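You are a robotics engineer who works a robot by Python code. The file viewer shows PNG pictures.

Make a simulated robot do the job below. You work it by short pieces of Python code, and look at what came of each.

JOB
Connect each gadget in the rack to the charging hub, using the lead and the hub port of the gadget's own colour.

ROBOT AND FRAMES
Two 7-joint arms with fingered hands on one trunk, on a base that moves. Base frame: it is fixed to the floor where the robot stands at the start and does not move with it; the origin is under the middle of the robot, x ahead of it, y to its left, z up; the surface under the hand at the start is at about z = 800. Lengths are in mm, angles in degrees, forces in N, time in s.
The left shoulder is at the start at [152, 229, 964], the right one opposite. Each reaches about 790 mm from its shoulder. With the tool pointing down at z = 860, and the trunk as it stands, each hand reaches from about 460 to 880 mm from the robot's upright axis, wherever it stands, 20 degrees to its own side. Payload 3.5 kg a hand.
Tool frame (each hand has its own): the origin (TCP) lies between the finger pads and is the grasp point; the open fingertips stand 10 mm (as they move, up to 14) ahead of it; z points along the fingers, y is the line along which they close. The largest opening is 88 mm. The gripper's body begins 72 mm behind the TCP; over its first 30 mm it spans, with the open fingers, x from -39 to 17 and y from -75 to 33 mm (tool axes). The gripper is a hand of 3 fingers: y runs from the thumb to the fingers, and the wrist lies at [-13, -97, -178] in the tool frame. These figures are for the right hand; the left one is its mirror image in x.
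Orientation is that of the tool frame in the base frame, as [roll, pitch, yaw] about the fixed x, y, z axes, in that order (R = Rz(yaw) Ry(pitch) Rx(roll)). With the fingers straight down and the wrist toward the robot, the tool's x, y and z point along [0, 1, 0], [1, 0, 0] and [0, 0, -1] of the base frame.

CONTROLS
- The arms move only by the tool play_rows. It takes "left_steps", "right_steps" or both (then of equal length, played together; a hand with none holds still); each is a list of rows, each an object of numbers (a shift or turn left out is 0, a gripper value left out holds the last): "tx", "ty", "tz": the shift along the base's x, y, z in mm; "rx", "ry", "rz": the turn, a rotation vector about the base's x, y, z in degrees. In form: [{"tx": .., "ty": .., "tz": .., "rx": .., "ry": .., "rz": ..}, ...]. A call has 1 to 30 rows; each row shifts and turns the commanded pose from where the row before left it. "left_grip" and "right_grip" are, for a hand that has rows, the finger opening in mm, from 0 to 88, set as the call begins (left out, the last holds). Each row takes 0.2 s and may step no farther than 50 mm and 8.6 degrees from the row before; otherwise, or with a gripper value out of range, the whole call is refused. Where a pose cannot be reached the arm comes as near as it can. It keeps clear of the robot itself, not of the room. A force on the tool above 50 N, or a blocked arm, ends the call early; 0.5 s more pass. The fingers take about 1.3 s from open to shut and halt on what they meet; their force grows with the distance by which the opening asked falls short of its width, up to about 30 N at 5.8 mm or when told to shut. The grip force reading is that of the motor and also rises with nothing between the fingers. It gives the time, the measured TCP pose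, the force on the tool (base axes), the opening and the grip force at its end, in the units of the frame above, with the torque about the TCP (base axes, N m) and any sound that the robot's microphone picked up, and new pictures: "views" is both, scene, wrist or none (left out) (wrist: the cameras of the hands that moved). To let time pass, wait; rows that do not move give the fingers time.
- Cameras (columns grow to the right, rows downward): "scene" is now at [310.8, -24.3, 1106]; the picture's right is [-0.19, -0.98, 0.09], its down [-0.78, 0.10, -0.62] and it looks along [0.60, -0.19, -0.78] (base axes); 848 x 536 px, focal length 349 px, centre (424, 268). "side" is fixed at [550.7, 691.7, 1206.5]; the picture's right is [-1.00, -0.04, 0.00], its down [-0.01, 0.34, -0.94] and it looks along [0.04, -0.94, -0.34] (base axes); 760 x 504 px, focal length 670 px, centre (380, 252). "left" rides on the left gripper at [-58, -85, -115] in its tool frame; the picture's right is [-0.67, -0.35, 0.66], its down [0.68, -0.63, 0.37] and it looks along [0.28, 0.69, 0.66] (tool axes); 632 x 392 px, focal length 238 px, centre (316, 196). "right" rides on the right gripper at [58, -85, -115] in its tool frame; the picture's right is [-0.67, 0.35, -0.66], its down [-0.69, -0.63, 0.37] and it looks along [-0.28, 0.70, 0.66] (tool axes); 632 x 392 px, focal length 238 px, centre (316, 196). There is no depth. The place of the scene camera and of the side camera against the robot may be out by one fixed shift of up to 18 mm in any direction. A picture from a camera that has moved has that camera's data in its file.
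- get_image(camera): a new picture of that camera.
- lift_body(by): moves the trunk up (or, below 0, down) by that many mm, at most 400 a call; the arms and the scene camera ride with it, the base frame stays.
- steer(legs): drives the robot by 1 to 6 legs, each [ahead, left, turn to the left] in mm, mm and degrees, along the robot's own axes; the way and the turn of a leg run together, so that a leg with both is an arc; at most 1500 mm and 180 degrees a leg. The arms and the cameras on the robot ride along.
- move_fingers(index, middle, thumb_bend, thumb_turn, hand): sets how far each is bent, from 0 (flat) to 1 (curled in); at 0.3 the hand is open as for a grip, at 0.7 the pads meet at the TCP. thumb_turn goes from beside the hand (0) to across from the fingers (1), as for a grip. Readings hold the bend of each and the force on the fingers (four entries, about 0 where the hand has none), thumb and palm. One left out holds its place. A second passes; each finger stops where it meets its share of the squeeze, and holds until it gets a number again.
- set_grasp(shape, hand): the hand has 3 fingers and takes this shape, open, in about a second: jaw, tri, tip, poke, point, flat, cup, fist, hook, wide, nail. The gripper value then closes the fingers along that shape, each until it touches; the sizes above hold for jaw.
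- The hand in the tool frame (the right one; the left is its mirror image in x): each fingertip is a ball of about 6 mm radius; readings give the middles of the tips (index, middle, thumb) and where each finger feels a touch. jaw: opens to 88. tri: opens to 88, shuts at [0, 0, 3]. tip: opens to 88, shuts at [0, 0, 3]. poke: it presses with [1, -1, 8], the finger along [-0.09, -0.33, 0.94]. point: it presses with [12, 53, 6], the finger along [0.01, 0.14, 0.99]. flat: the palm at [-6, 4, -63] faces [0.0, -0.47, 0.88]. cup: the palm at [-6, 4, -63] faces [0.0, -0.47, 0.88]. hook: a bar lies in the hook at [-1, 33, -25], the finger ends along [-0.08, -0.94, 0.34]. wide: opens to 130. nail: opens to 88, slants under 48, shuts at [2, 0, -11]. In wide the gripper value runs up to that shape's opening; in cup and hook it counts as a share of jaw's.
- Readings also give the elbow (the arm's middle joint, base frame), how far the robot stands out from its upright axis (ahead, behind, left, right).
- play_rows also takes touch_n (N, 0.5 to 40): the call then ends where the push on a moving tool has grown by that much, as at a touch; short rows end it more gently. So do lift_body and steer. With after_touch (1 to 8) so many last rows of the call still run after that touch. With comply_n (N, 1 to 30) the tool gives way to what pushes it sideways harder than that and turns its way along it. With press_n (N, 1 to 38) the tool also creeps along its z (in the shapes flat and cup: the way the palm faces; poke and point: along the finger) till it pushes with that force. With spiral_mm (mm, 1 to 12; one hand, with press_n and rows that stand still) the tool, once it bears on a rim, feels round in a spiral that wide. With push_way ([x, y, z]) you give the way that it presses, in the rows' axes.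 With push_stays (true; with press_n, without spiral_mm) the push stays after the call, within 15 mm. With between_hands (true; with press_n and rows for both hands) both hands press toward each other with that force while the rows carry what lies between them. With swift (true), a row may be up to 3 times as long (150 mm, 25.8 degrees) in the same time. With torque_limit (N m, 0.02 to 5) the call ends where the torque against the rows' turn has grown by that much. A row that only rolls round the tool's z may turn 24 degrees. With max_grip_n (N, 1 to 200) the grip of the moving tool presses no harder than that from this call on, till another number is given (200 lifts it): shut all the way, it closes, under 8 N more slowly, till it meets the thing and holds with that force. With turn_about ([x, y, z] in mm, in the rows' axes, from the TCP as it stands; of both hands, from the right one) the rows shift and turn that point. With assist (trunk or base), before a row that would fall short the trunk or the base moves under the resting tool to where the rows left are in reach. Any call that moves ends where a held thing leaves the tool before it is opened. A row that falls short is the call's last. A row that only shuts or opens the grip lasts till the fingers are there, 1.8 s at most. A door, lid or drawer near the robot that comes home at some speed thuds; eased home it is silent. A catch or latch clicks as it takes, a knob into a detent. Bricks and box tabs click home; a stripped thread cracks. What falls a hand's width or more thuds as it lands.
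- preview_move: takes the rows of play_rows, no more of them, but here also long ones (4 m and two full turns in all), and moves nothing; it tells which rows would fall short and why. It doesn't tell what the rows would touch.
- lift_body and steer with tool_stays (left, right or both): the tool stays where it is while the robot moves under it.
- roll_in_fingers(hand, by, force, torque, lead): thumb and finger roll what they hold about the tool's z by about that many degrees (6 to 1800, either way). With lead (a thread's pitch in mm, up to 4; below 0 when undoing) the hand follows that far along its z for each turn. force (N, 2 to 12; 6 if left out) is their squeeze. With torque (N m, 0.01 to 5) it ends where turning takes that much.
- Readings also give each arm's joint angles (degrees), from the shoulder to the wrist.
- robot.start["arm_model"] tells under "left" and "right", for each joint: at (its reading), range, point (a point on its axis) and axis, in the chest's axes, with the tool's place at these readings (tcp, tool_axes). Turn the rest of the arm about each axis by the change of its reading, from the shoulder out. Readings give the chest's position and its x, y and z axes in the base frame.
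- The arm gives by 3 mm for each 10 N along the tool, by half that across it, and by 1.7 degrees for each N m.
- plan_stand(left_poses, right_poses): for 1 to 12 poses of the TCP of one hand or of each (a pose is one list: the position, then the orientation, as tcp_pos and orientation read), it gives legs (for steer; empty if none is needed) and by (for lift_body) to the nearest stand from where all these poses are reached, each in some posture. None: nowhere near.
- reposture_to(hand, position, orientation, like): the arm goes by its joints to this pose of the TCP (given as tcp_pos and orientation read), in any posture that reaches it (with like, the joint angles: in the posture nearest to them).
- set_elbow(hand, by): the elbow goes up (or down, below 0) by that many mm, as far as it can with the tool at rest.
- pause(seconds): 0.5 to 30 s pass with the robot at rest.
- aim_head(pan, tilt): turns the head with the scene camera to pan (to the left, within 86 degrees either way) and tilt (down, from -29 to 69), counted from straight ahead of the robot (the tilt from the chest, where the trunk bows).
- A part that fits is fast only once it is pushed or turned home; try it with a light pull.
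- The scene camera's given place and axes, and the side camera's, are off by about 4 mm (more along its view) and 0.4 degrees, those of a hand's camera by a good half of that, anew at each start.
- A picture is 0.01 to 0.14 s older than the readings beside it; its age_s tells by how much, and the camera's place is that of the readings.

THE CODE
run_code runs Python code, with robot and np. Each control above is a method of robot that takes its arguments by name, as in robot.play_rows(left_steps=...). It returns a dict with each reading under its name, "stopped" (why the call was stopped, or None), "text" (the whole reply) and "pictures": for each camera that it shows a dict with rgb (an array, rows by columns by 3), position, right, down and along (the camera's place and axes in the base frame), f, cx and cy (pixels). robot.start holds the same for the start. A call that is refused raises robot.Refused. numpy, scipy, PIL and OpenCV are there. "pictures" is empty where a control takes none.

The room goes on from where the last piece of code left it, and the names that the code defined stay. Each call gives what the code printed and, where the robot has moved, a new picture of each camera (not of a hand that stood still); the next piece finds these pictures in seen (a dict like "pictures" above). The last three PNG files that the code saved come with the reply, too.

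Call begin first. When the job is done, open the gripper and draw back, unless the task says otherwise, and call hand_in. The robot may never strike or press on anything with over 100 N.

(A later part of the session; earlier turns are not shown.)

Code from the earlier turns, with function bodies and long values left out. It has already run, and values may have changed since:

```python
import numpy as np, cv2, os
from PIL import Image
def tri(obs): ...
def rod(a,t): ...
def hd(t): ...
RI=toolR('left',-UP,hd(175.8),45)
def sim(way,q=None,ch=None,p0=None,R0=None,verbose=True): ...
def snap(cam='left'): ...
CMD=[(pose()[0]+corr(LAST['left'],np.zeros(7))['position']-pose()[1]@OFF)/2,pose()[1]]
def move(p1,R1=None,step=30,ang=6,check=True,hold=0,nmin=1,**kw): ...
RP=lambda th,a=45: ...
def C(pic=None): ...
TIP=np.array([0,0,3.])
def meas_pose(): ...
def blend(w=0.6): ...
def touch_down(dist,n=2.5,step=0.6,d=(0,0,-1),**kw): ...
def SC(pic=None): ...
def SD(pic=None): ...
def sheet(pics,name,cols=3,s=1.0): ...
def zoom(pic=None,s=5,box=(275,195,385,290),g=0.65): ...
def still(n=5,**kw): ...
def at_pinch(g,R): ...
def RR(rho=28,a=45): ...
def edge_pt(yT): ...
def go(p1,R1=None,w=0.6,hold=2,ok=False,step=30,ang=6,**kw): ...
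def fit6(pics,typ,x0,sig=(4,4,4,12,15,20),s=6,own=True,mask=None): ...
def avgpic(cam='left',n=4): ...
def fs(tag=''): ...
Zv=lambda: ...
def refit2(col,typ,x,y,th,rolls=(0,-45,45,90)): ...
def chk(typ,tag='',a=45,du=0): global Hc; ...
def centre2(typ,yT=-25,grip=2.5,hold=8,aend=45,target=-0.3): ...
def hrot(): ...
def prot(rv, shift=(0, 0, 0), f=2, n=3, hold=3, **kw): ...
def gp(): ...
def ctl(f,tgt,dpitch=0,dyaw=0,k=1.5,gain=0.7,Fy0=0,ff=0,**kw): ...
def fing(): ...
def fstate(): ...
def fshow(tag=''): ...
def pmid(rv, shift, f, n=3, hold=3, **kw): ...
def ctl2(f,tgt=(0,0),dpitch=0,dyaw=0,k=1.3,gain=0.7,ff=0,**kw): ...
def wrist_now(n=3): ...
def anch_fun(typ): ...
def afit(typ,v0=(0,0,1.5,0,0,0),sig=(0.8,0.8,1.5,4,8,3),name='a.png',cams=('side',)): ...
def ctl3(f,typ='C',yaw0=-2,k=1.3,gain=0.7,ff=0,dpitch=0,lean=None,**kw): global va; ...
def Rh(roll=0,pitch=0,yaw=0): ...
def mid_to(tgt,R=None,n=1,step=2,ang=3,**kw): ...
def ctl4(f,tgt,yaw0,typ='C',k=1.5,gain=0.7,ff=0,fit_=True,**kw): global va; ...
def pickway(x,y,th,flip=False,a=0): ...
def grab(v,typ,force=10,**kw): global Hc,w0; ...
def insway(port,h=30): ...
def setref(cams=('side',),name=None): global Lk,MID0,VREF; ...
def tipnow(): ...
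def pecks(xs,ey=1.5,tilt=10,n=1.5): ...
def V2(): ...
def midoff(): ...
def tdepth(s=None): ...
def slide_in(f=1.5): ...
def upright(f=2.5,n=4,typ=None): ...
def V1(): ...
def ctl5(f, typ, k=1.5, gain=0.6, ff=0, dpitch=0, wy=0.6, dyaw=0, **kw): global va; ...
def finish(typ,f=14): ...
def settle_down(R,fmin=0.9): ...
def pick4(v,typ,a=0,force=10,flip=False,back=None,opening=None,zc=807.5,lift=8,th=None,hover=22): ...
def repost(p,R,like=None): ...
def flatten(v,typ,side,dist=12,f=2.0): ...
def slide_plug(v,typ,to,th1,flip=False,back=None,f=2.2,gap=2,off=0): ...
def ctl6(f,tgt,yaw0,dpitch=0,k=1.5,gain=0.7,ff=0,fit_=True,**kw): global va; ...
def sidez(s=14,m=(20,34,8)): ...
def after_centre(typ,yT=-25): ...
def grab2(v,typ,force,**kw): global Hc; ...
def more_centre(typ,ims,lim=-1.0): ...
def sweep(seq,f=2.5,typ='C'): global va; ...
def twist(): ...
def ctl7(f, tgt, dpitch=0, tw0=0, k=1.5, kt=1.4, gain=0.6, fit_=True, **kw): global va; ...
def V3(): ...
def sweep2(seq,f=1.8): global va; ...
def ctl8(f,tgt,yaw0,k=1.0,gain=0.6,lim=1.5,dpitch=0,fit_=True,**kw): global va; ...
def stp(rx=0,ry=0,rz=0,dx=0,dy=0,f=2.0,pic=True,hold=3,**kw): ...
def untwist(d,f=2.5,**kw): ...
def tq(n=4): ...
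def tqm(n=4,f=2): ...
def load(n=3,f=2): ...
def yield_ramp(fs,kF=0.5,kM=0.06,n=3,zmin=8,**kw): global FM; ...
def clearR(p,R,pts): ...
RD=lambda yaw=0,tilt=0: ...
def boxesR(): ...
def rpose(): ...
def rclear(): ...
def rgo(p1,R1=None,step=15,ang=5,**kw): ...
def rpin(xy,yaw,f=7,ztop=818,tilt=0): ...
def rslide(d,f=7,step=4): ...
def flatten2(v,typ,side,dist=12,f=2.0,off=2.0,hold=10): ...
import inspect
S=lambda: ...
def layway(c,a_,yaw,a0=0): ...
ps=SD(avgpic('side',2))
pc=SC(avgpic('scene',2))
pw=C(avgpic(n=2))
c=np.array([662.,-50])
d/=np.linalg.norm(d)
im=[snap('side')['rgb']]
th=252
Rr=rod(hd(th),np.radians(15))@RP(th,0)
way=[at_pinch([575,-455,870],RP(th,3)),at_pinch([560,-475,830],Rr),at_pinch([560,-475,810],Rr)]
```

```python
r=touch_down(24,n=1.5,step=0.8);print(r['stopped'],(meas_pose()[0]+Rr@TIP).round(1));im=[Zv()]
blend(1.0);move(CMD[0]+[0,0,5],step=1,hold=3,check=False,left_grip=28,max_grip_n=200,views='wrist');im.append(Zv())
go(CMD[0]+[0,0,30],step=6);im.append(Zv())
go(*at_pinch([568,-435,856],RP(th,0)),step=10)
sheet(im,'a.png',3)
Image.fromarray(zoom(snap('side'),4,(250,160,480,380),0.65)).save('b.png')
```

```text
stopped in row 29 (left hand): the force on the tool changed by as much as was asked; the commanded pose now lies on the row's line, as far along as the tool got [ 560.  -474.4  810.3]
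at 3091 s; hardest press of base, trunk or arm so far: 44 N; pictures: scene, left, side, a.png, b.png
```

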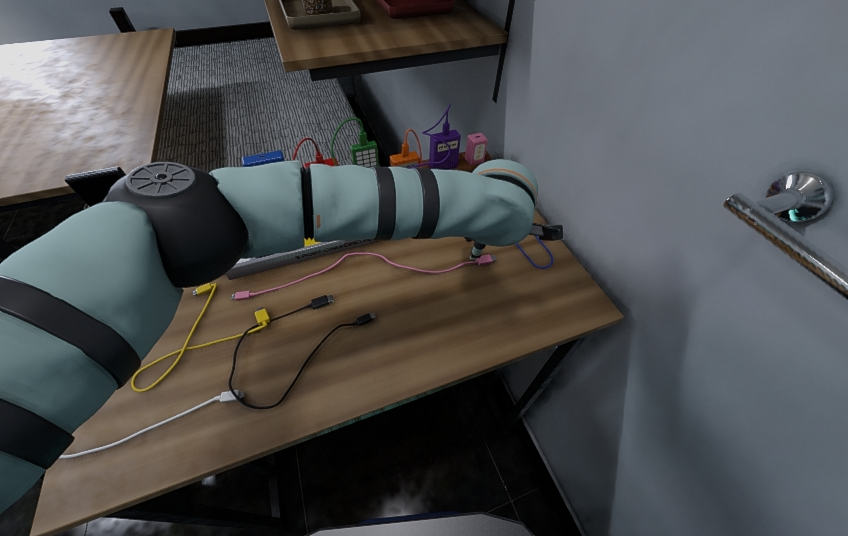

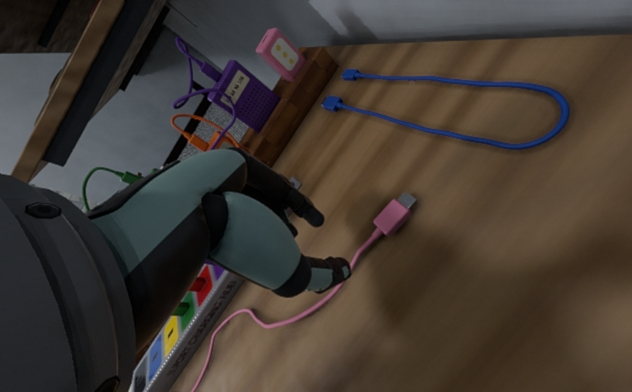

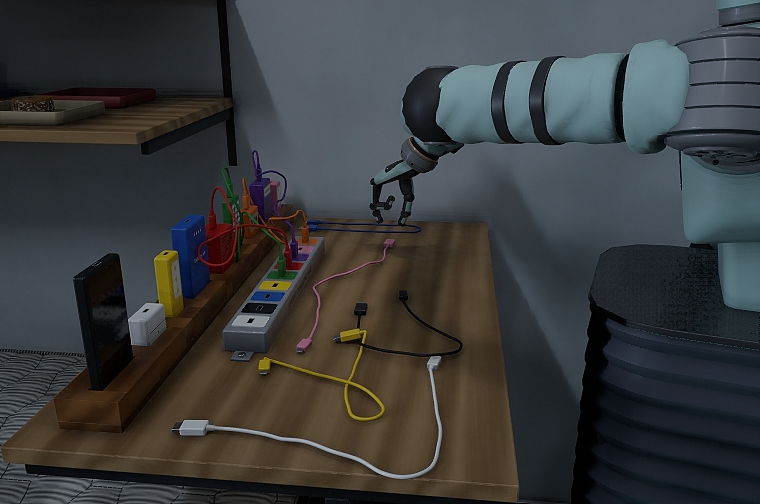

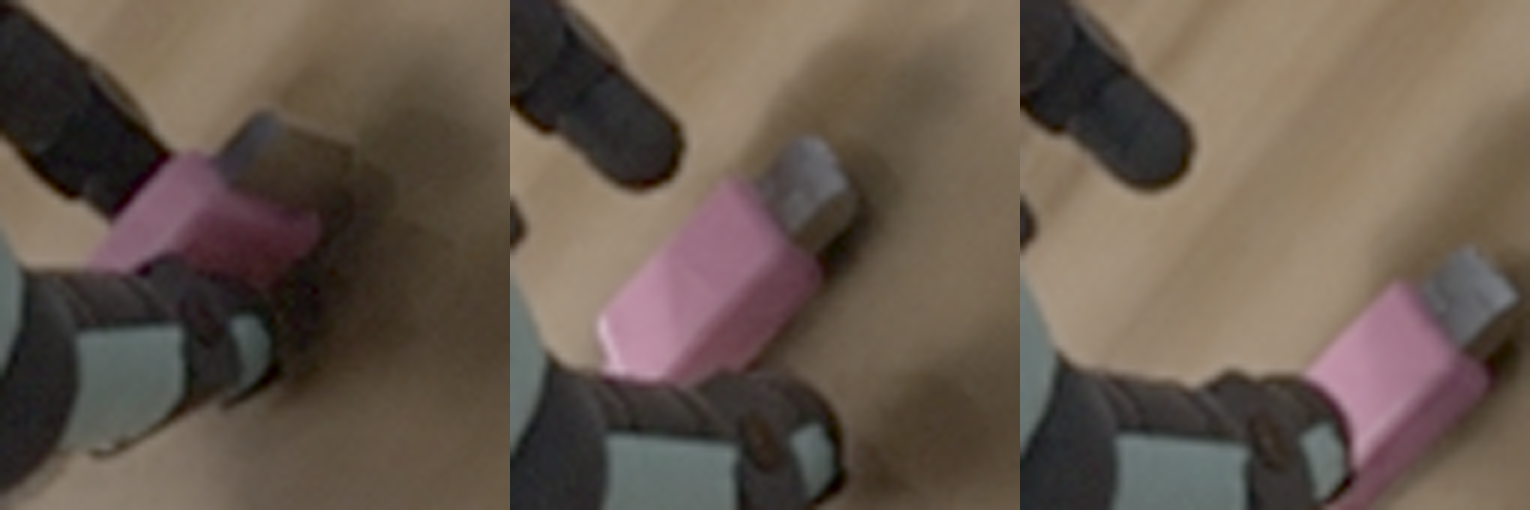

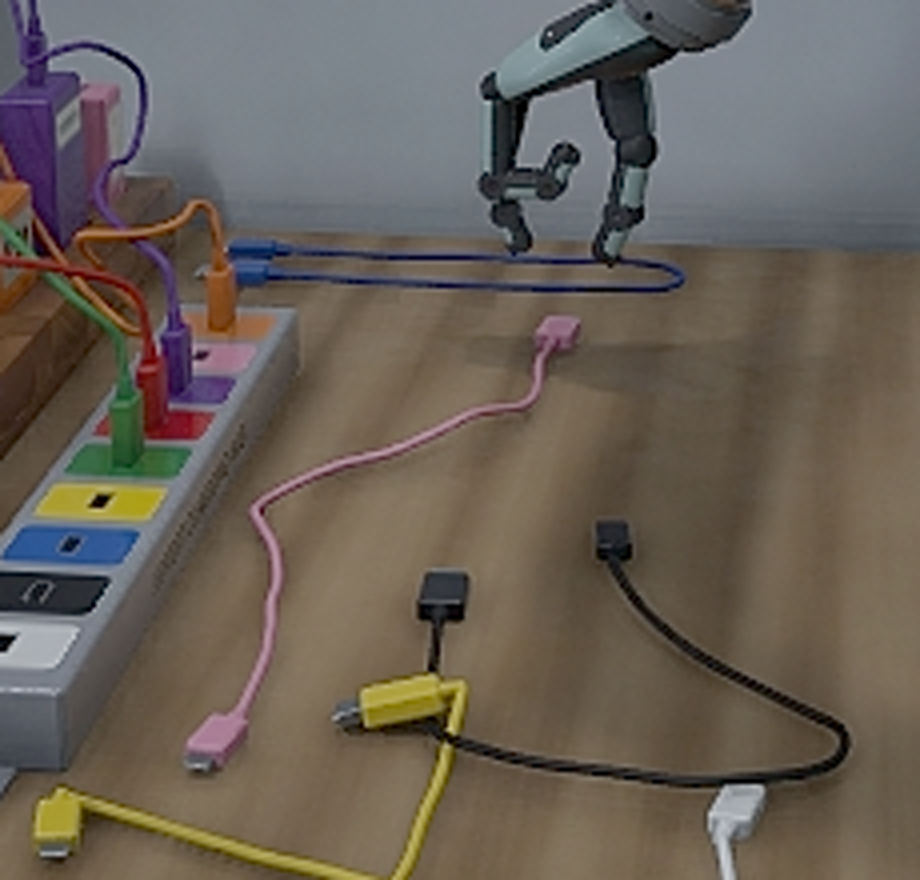

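```python
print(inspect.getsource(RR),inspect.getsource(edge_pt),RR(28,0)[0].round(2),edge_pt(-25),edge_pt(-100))
col,typ,port='pink','A','hpink'
v,im=refit2('pink','A',565,-486,256,rolls=(0,-30,30))
sheet(im,'a.png',3)
```

```text
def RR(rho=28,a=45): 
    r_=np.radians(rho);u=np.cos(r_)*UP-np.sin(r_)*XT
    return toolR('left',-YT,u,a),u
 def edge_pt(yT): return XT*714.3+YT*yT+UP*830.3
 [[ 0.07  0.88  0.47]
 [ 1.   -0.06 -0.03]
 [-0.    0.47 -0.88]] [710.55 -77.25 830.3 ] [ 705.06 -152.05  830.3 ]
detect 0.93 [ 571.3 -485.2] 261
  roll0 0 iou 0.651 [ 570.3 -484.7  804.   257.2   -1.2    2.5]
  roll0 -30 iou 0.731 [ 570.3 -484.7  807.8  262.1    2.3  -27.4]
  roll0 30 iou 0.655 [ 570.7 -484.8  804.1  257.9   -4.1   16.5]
at 3091 s; hardest press of base, trunk or arm so far: 44 N; pictures: a.png
```

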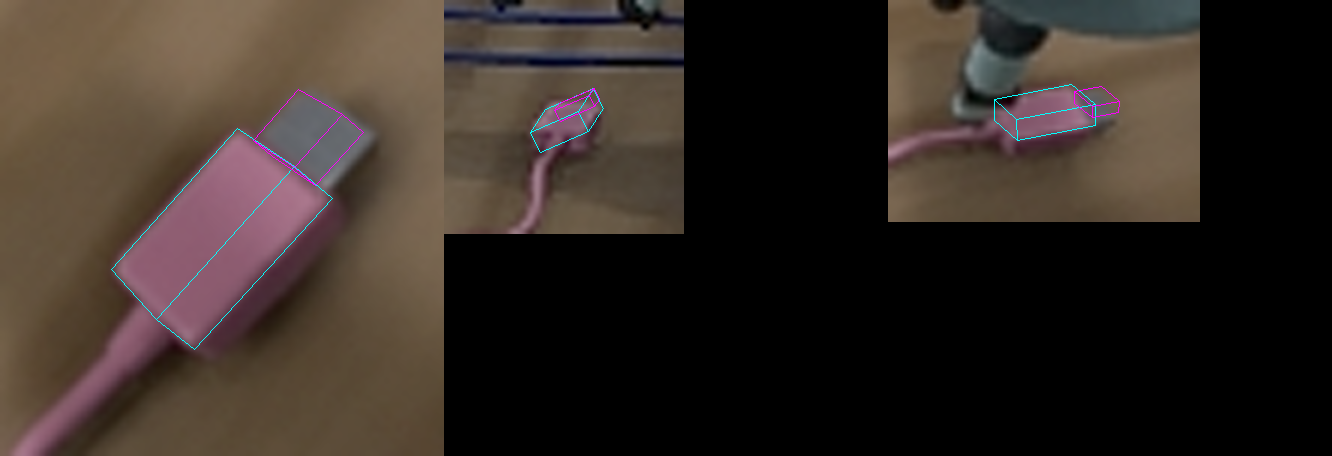

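```python
pics=[C(avgpic(n=3)),SD(avgpic('side',3))]
v,im=fit6(pics,'A',[570.3,-484.7,804,257.2,0,0],sig=(3,3,1.5,8,5,10))
sheet(im,'a.png',3)
assert abs(v[5])<12
grab(v,'A',force=10,opening=23)
Image.fromarray(Zv()).save('b.png')
```

```text
fit6 [ 569.95 -484.69  804.66  256.42   -2.68    2.18] sd [0.26 0.09 0.41 0.38 0.63 0.58] shifts [-0.16  0.   -0.07]
down: pinch z 807.6 [0.12, -0.34, 1.42] [1.5, 0.1, 0.0, 0.1, 0.0, 0.0]
shut t 3101.1 ff 11.3 9.5 gf 9.9 w 11.7 tips [-0.1, 11.4, 3.2] [-0.5, -13.6, 1.2] bend [0.64, 1.0, 0.64, 1.0]
lifted t 3102.4 ff 9.4 9.4 gf 9.9 w 11.5 tips [0.3, 12.1, 2.8] [-0.5, -13.6, 1.2] bend [0.64, 1.0, 0.64, 1.0]
hand [ 3.1  0.5 -2.6 -2.4 -3.  -3.5] [[-0.1, 12.6, 4.1], [7.0, -2.2, -49.6], [0.1, -11.5, 1.6]]
at 3103 s; hardest press of base, trunk or arm so far: 44 N; pictures: scene, left, side, a.png, b.png
```

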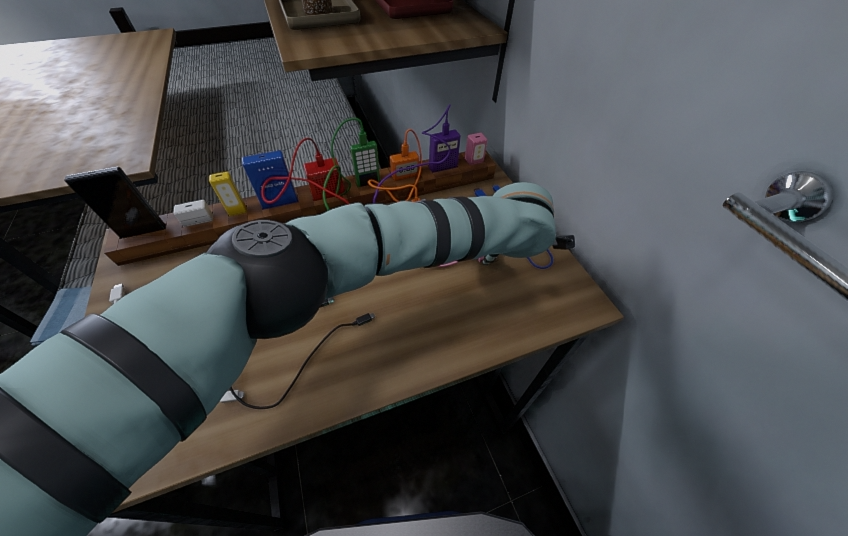

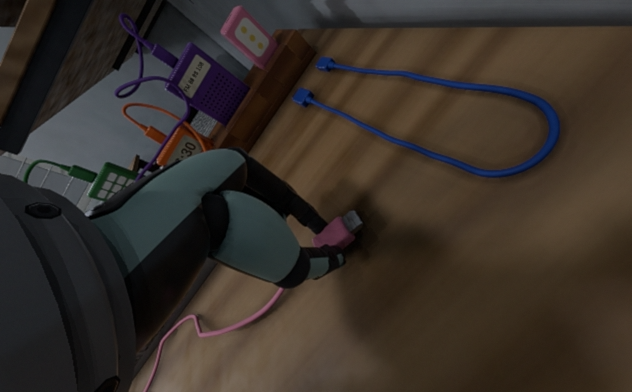

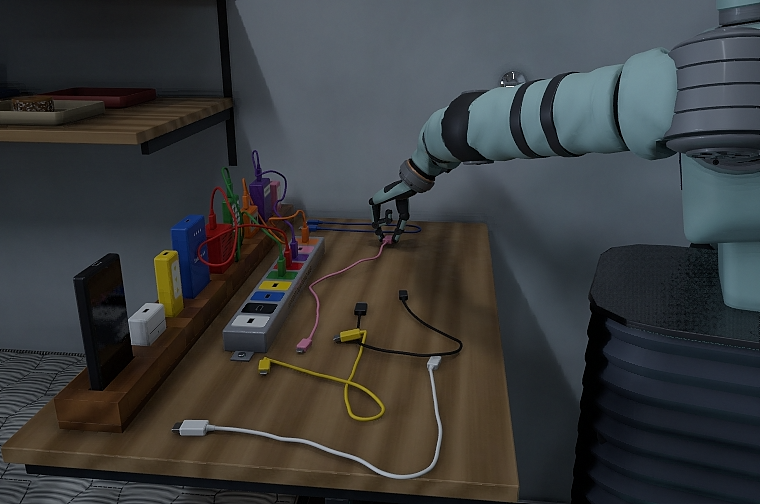

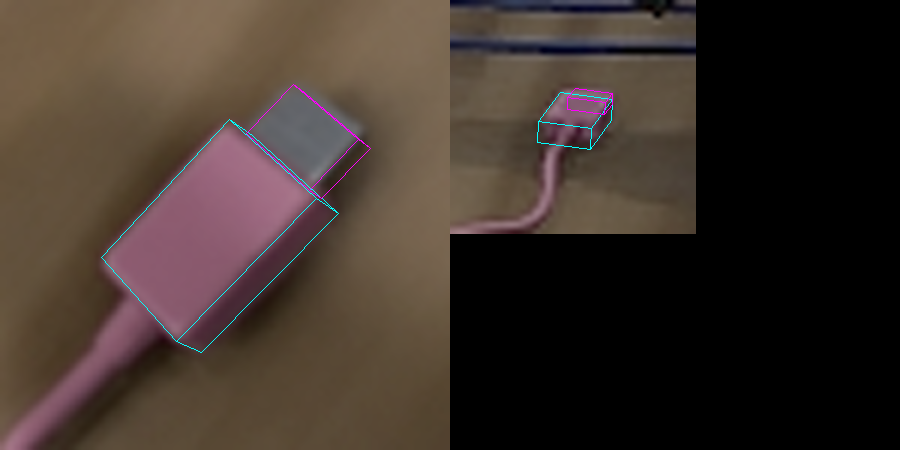

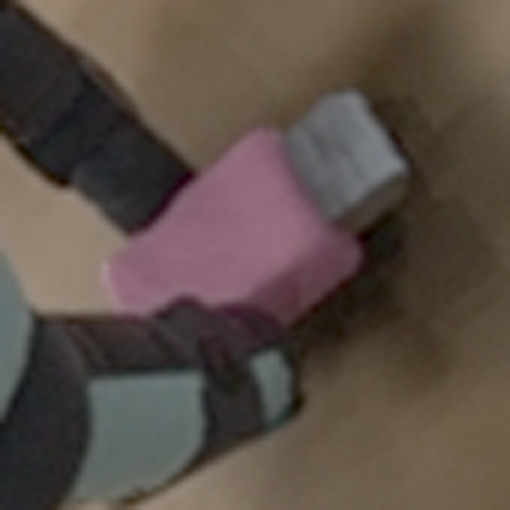

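```python
go(*at_pinch([580,-440,850],RP(256,0)),step=8)
go(*at_pinch([620,-300,880],RP(258,0)),step=12);chk('A','mid',0)
go(*at_pinch([665,-170,875],RP(262,0)),step=12);chk('A','near',0)
Image.fromarray(zoom(snap('side'),4,(200,160,480,400),0.65)).save('b.png')
```

```text
mid t 3108.6 ff 9.1 gf 9.8 w 11.2 hand [ 2.1  0.5 -2.3 -5.4  3.1 -3.5] tips [-0.1, 12.6, 4.1] [1.2, -12.3, 1.9]
near t 3112.5 ff 9.1 gf 10.2 w 11.3 hand [ 2.5  0.5 -2.3 -5.1  1.2 -1.9] tips [-0.1, 12.6, 4.1] [-0.3, -12.1, 2.4]
at 3113 s; hardest press of base, trunk or arm so far: 44 N; pictures: scene, left, side, b.png
```

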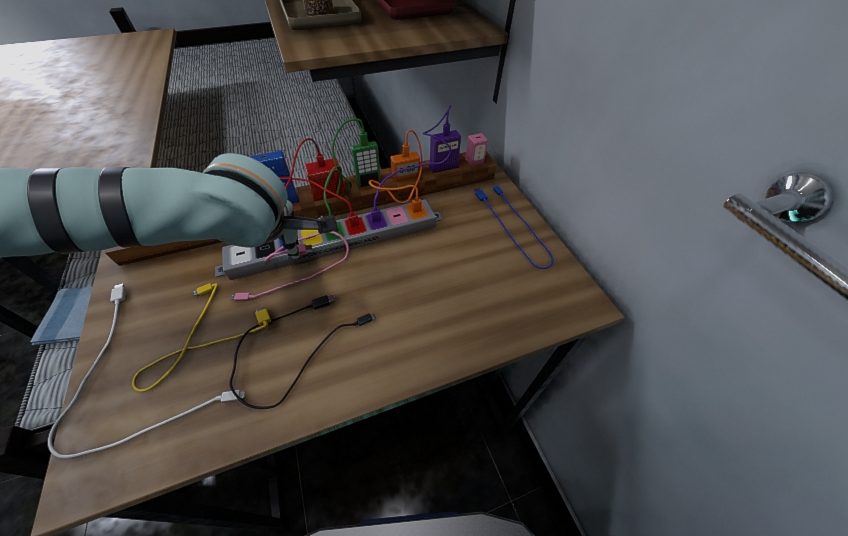

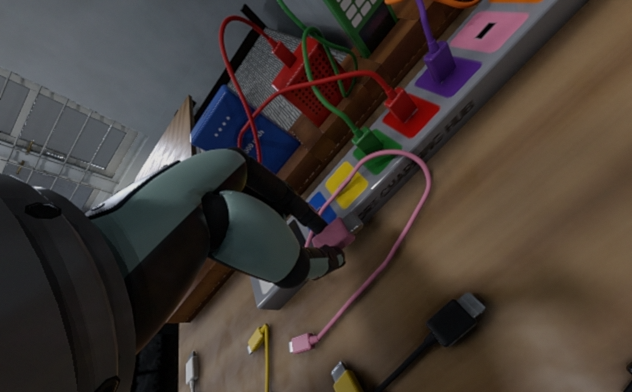

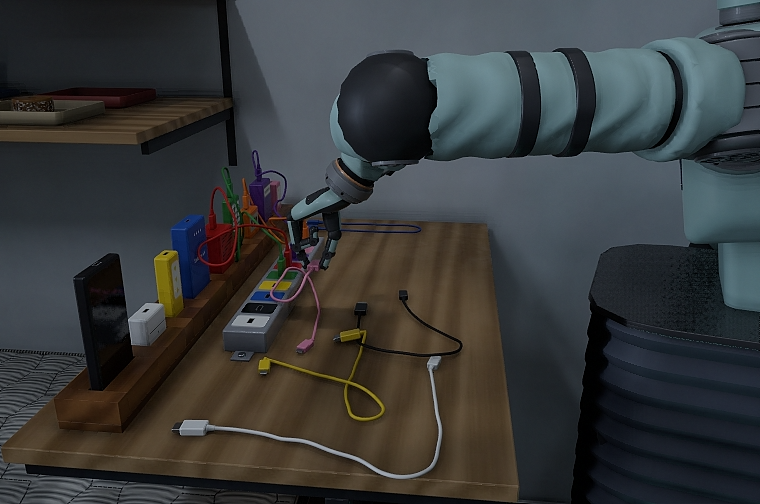

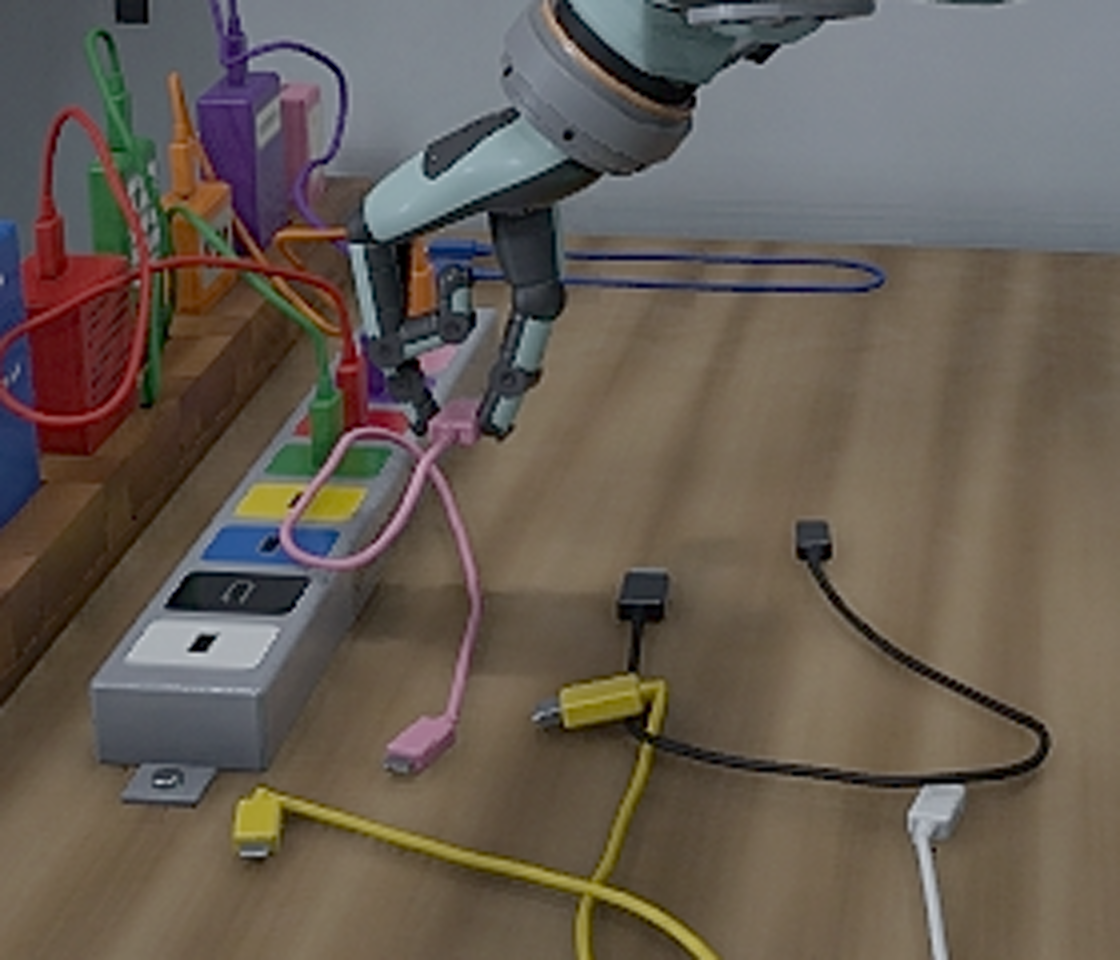

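```python
S2=lambda: zoom(snap('side'),2.5,(200,140,480,400),0.65) if False else cv2.resize(((snap('side')['rgb'][140:400,200:480]/255.)**0.65*255).astype(np.uint8),None,fx=2.4,fy=2.4)
go(*at_pinch([660,-120,930],RP(268,0)),step=10);chk('A','up',0);im=[S2()]
go(*at_pinch([690,-20,940],RP(280,0)),step=10);chk('A','left',0);im.append(S2())
sheet(im,'a.png',2)
```

```text
up t 3114.6 ff 9.0 gf 9.9 w 11.3 hand [ 2.5  0.5 -2.5 -6.3 -0.   0.8] tips [-0.1, 12.6, 4.1] [-0.3, -12.1, 2.4]
left t 3117.9 ff 8.9 gf 9.9 w 11.3 hand [ 4.   0.6 -2.3 -6.5 -5.8 -4. ] tips [-0.1, 12.6, 4.1] [1.0, -13.8, 2.4]
at 3118 s; hardest press of base, trunk or arm so far: 44 N; pictures: scene, left, side, a.png
```

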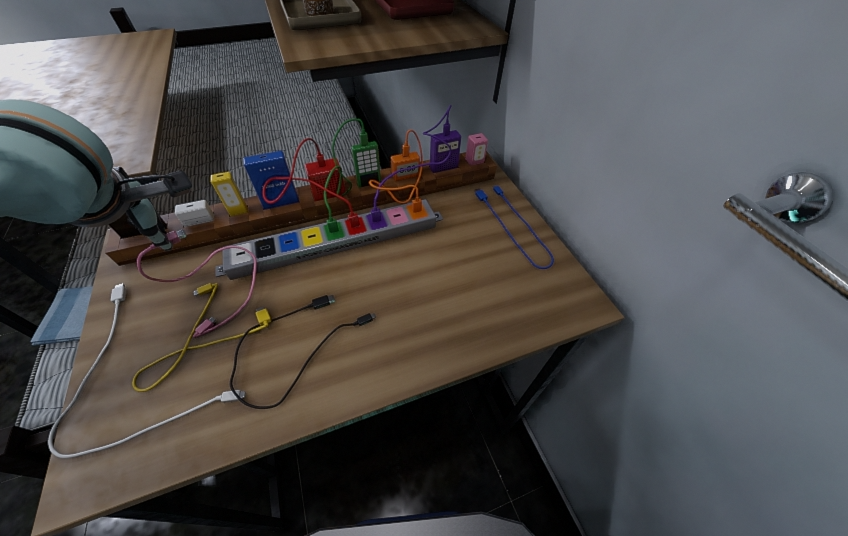

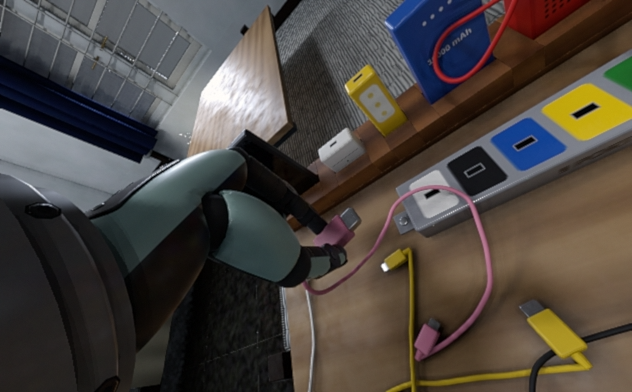

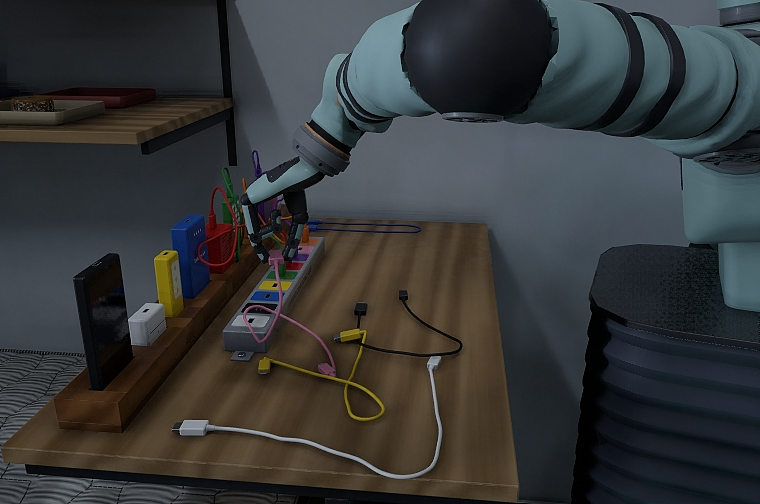

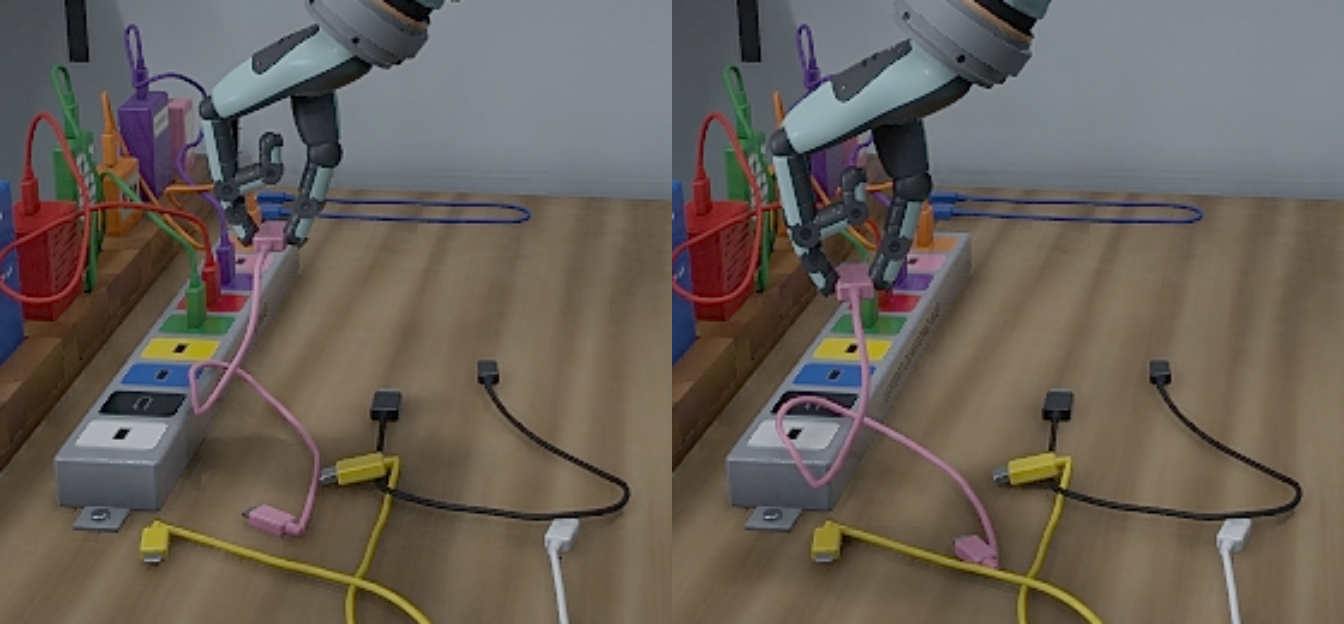

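```python
R0,uc=RR(28,0)
go(*at_pinch([675,-90,900],RP(266,0)),step=10);im=[S2()]
go(*at_pinch(edge_pt(-70)+uc*28,R0),step=8,ang=5);chk('A','over',0);im.append(S2())
sheet(im,'a.png',2)
```

```text
over t 3123.1 ff 8.8 gf 9.9 w 11.3 hand [ 3.1  0.6 -3.4 -5.7 -2.7 -2.2] tips [-0.1, 12.6, 4.1] [1.3, -13.2, 1.8]
at 3123 s; hardest press of base, trunk or arm so far: 44 N; pictures: scene, left, side, a.png
```

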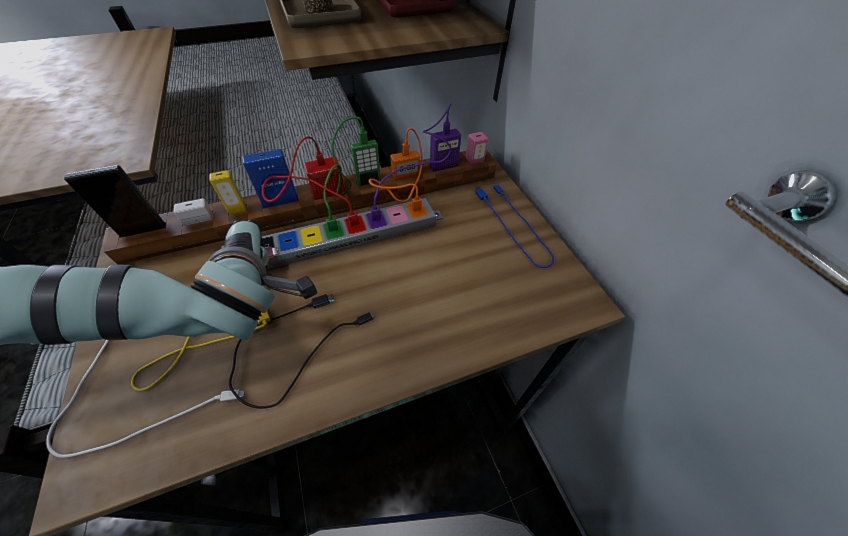

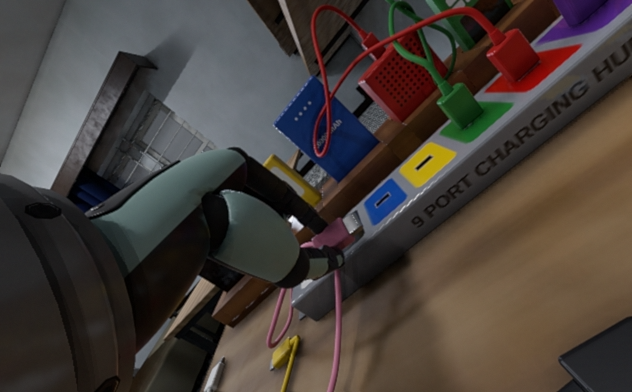

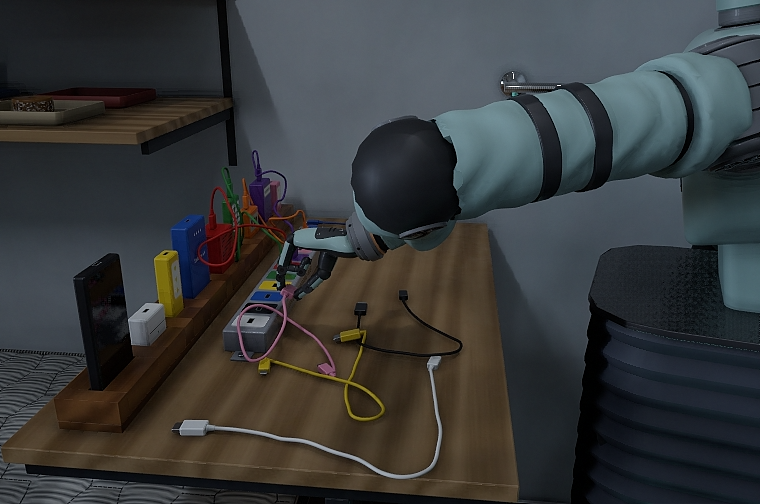

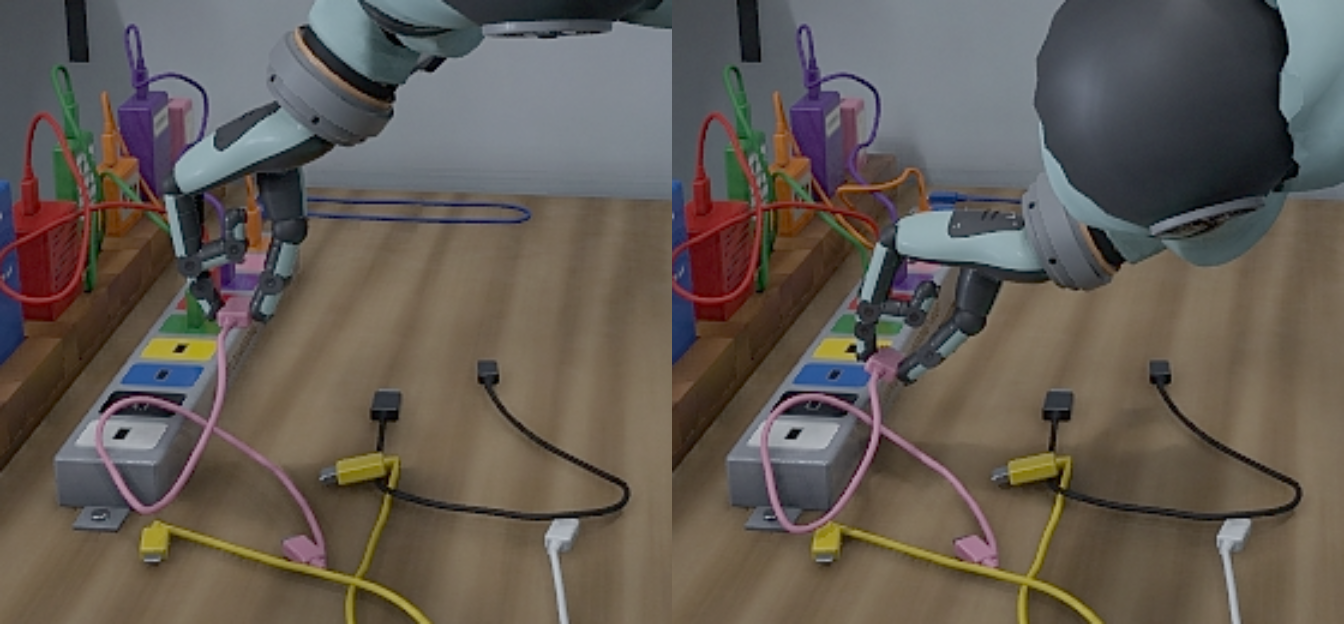

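```python
go(*at_pinch(edge_pt(-115)+uc*24,R0),step=8,ang=5);im0=[S2()]
ims=centre2('A',yT=-115,target=-1.8)
sheet(ims,'a.png',3);im0.append(S2());sheet(im0,'b.png',2)
```

```text
over t 3125.9 ff 9.3 gf 10.3 w 12.2 hand [ 3.1  0.7 -3.3 -4.  -0.4 -2.9] tips [-0.1, 12.6, 4.1] [-0.2, -12.1, 1.3]
contact at -0.4
loose t 3130.9 ff 3.2 gf 2.6 w 11.4 hand [ 2.9  0.7 -3.2 -4.1  0.4 -2.1] tips [-0.1, 12.6, 4.1] [0.6, -15.3, 3.1]
a 11 F 2.1 t 3132.2 ff 3.2 gf 2.6 w 11.5 hand [ 3.1  0.5 -2.7 -2.7 -1.8 -1.9] tips [-0.9, 12.1, 3.7] [0.6, -15.3, 3.1]
a 22 F 2.5 t 3133.5 ff 3.5 gf 2.8 w 11.7 hand [ 3.4  0.2 -1.  -3.4 -5.6 -5.5] tips [-0.9, 12.1, 3.7] [0.6, -15.3, 3.1]
a 33 F 1.8 t 3134.8 ff 2.7 gf 3.0 w 11.6 hand [ 3.6 -0.2 -0.9 -3.6 -2.4 -4.1] tips [-0.9, 12.1, 3.7] [0.6, -15.3, 3.1]
a 45 F 2.1 t 3136.1 ff 3.3 gf 2.3 w 11.9 hand [ 4.  -0.4  0.5 -3.8 -0.  -2. ] tips [-0.9, 12.1, 3.7] [-0.7, -14.3, 2.4]
at 3136 s; hardest press of base, trunk or arm so far: 44 N; pictures: scene, left, side, a.png, b.png
```

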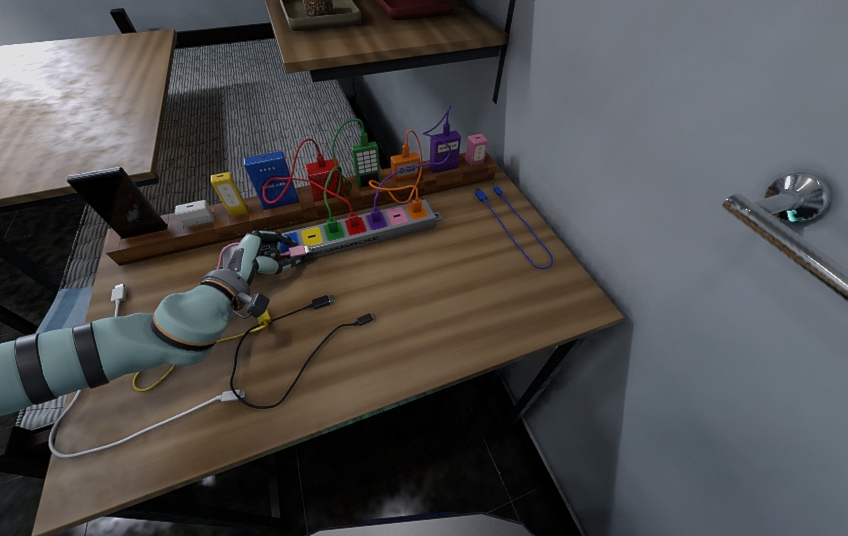

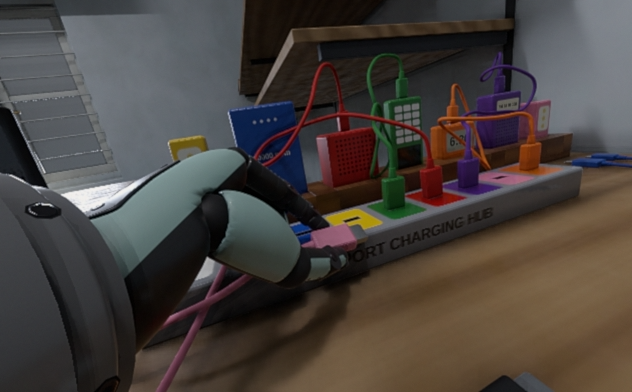

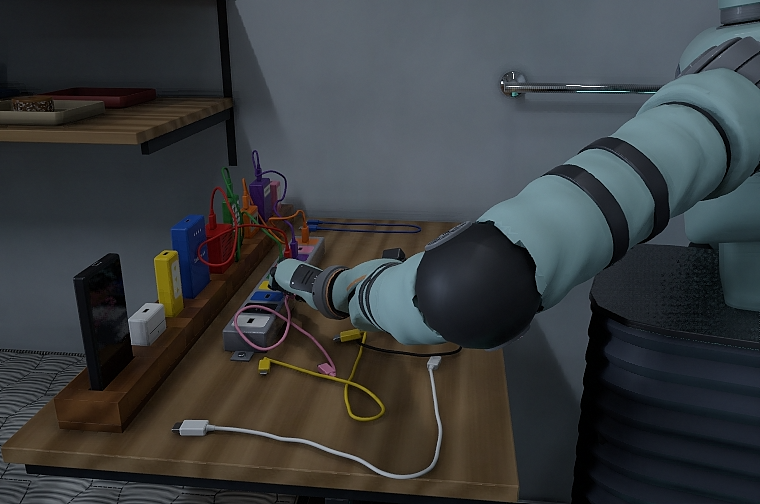

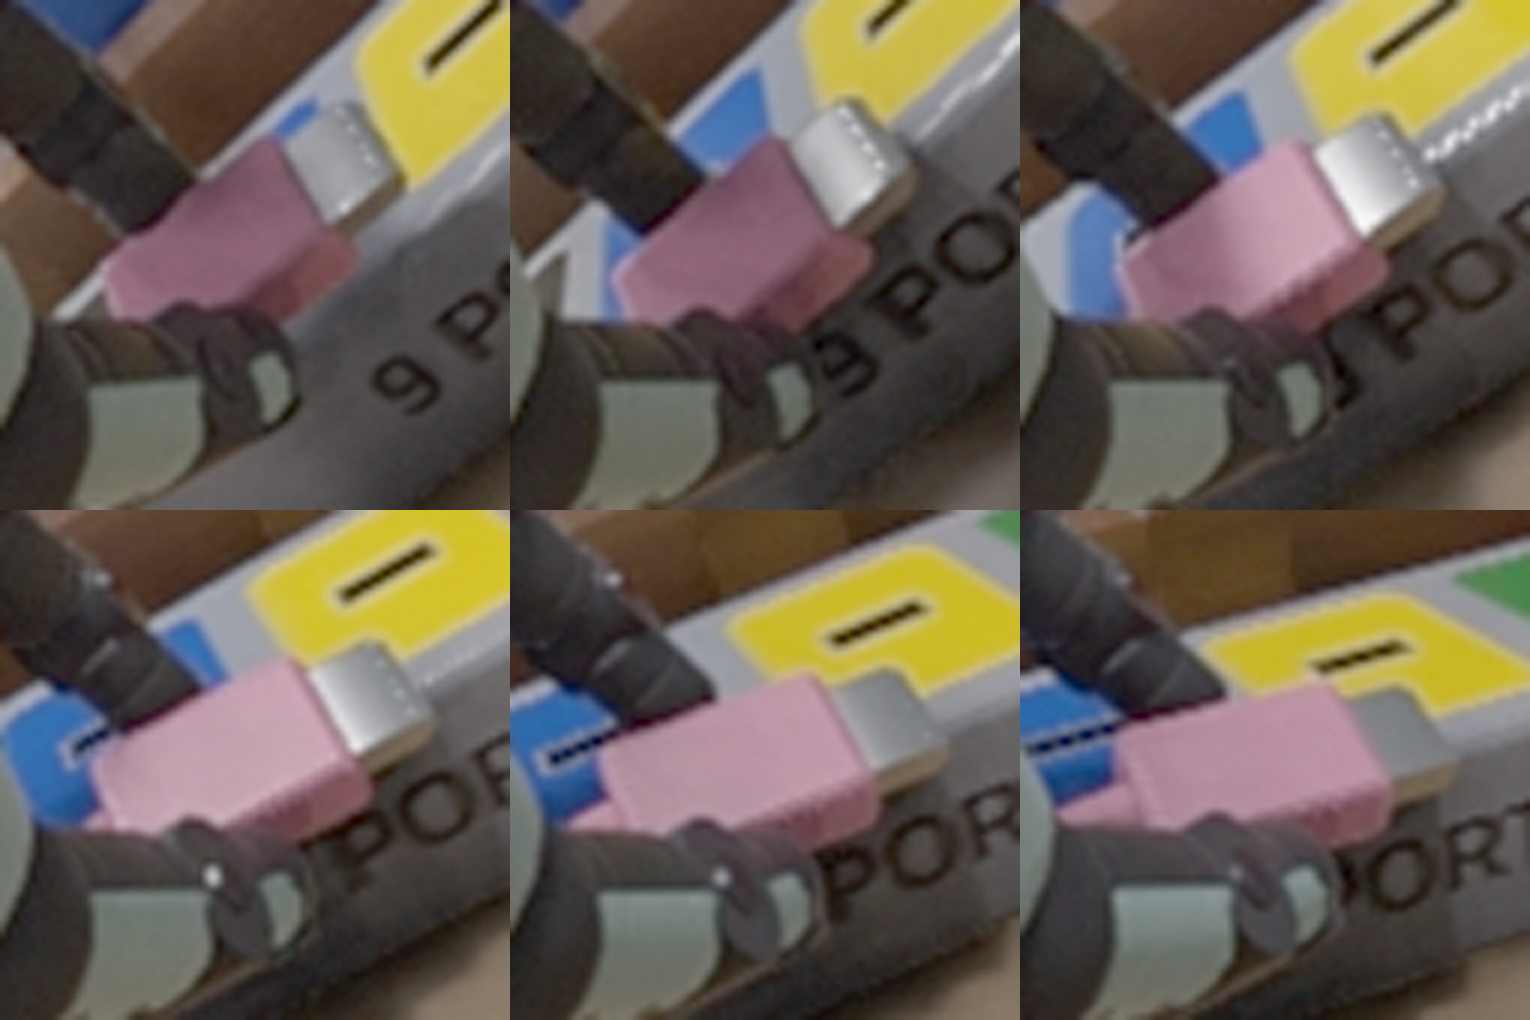

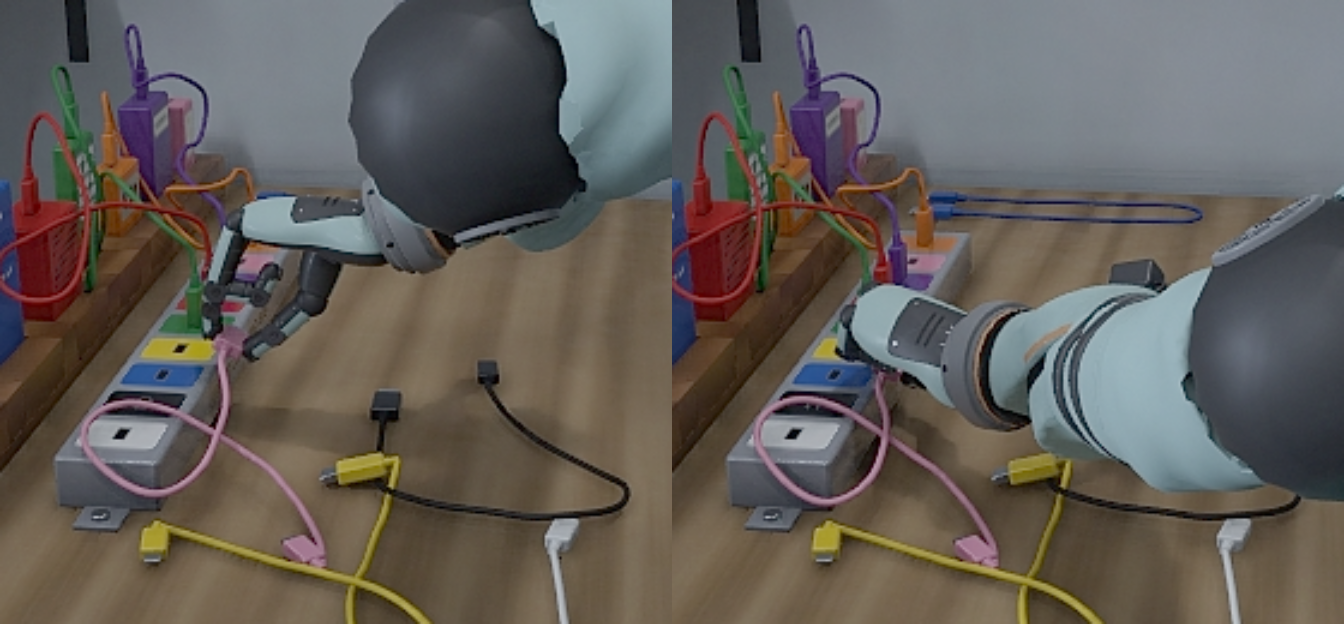

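```python
after_centre('A',-115);im=[S2()]
go(*at_pinch([635,-260,930],RI),step=15,ang=5);chk('A','RI');im.append(S2())
sheet(im,'a.png',2)
```

```text
up t 3138.9 ff 8.0 gf 8.1 w 11.7 hand [ 3.3 -0.3  0.5 -3.6  0.8 -0.1] tips [-1.2, 11.8, 2.8] [0.1, -12.1, 1.2]
high t 3141.1 ff 8.1 gf 7.9 w 11.7 hand [ 3.2 -0.3 -0.   0.8  0.2 -2.1] tips [-1.2, 11.8, 2.8] [0.1, -12.1, 1.2]
RI t 3148.3 ff 7.5 gf 7.7 w 8.6 hand [ 4.3 -0.3 -0.   2.6 -2.4  1.5] tips [0.3, 11.3, 4.6] [-0.7, -12.6, 3.3]
at 3148 s; hardest press of base, trunk or arm so far: 44 N; pictures: scene, left, side, a.png
```

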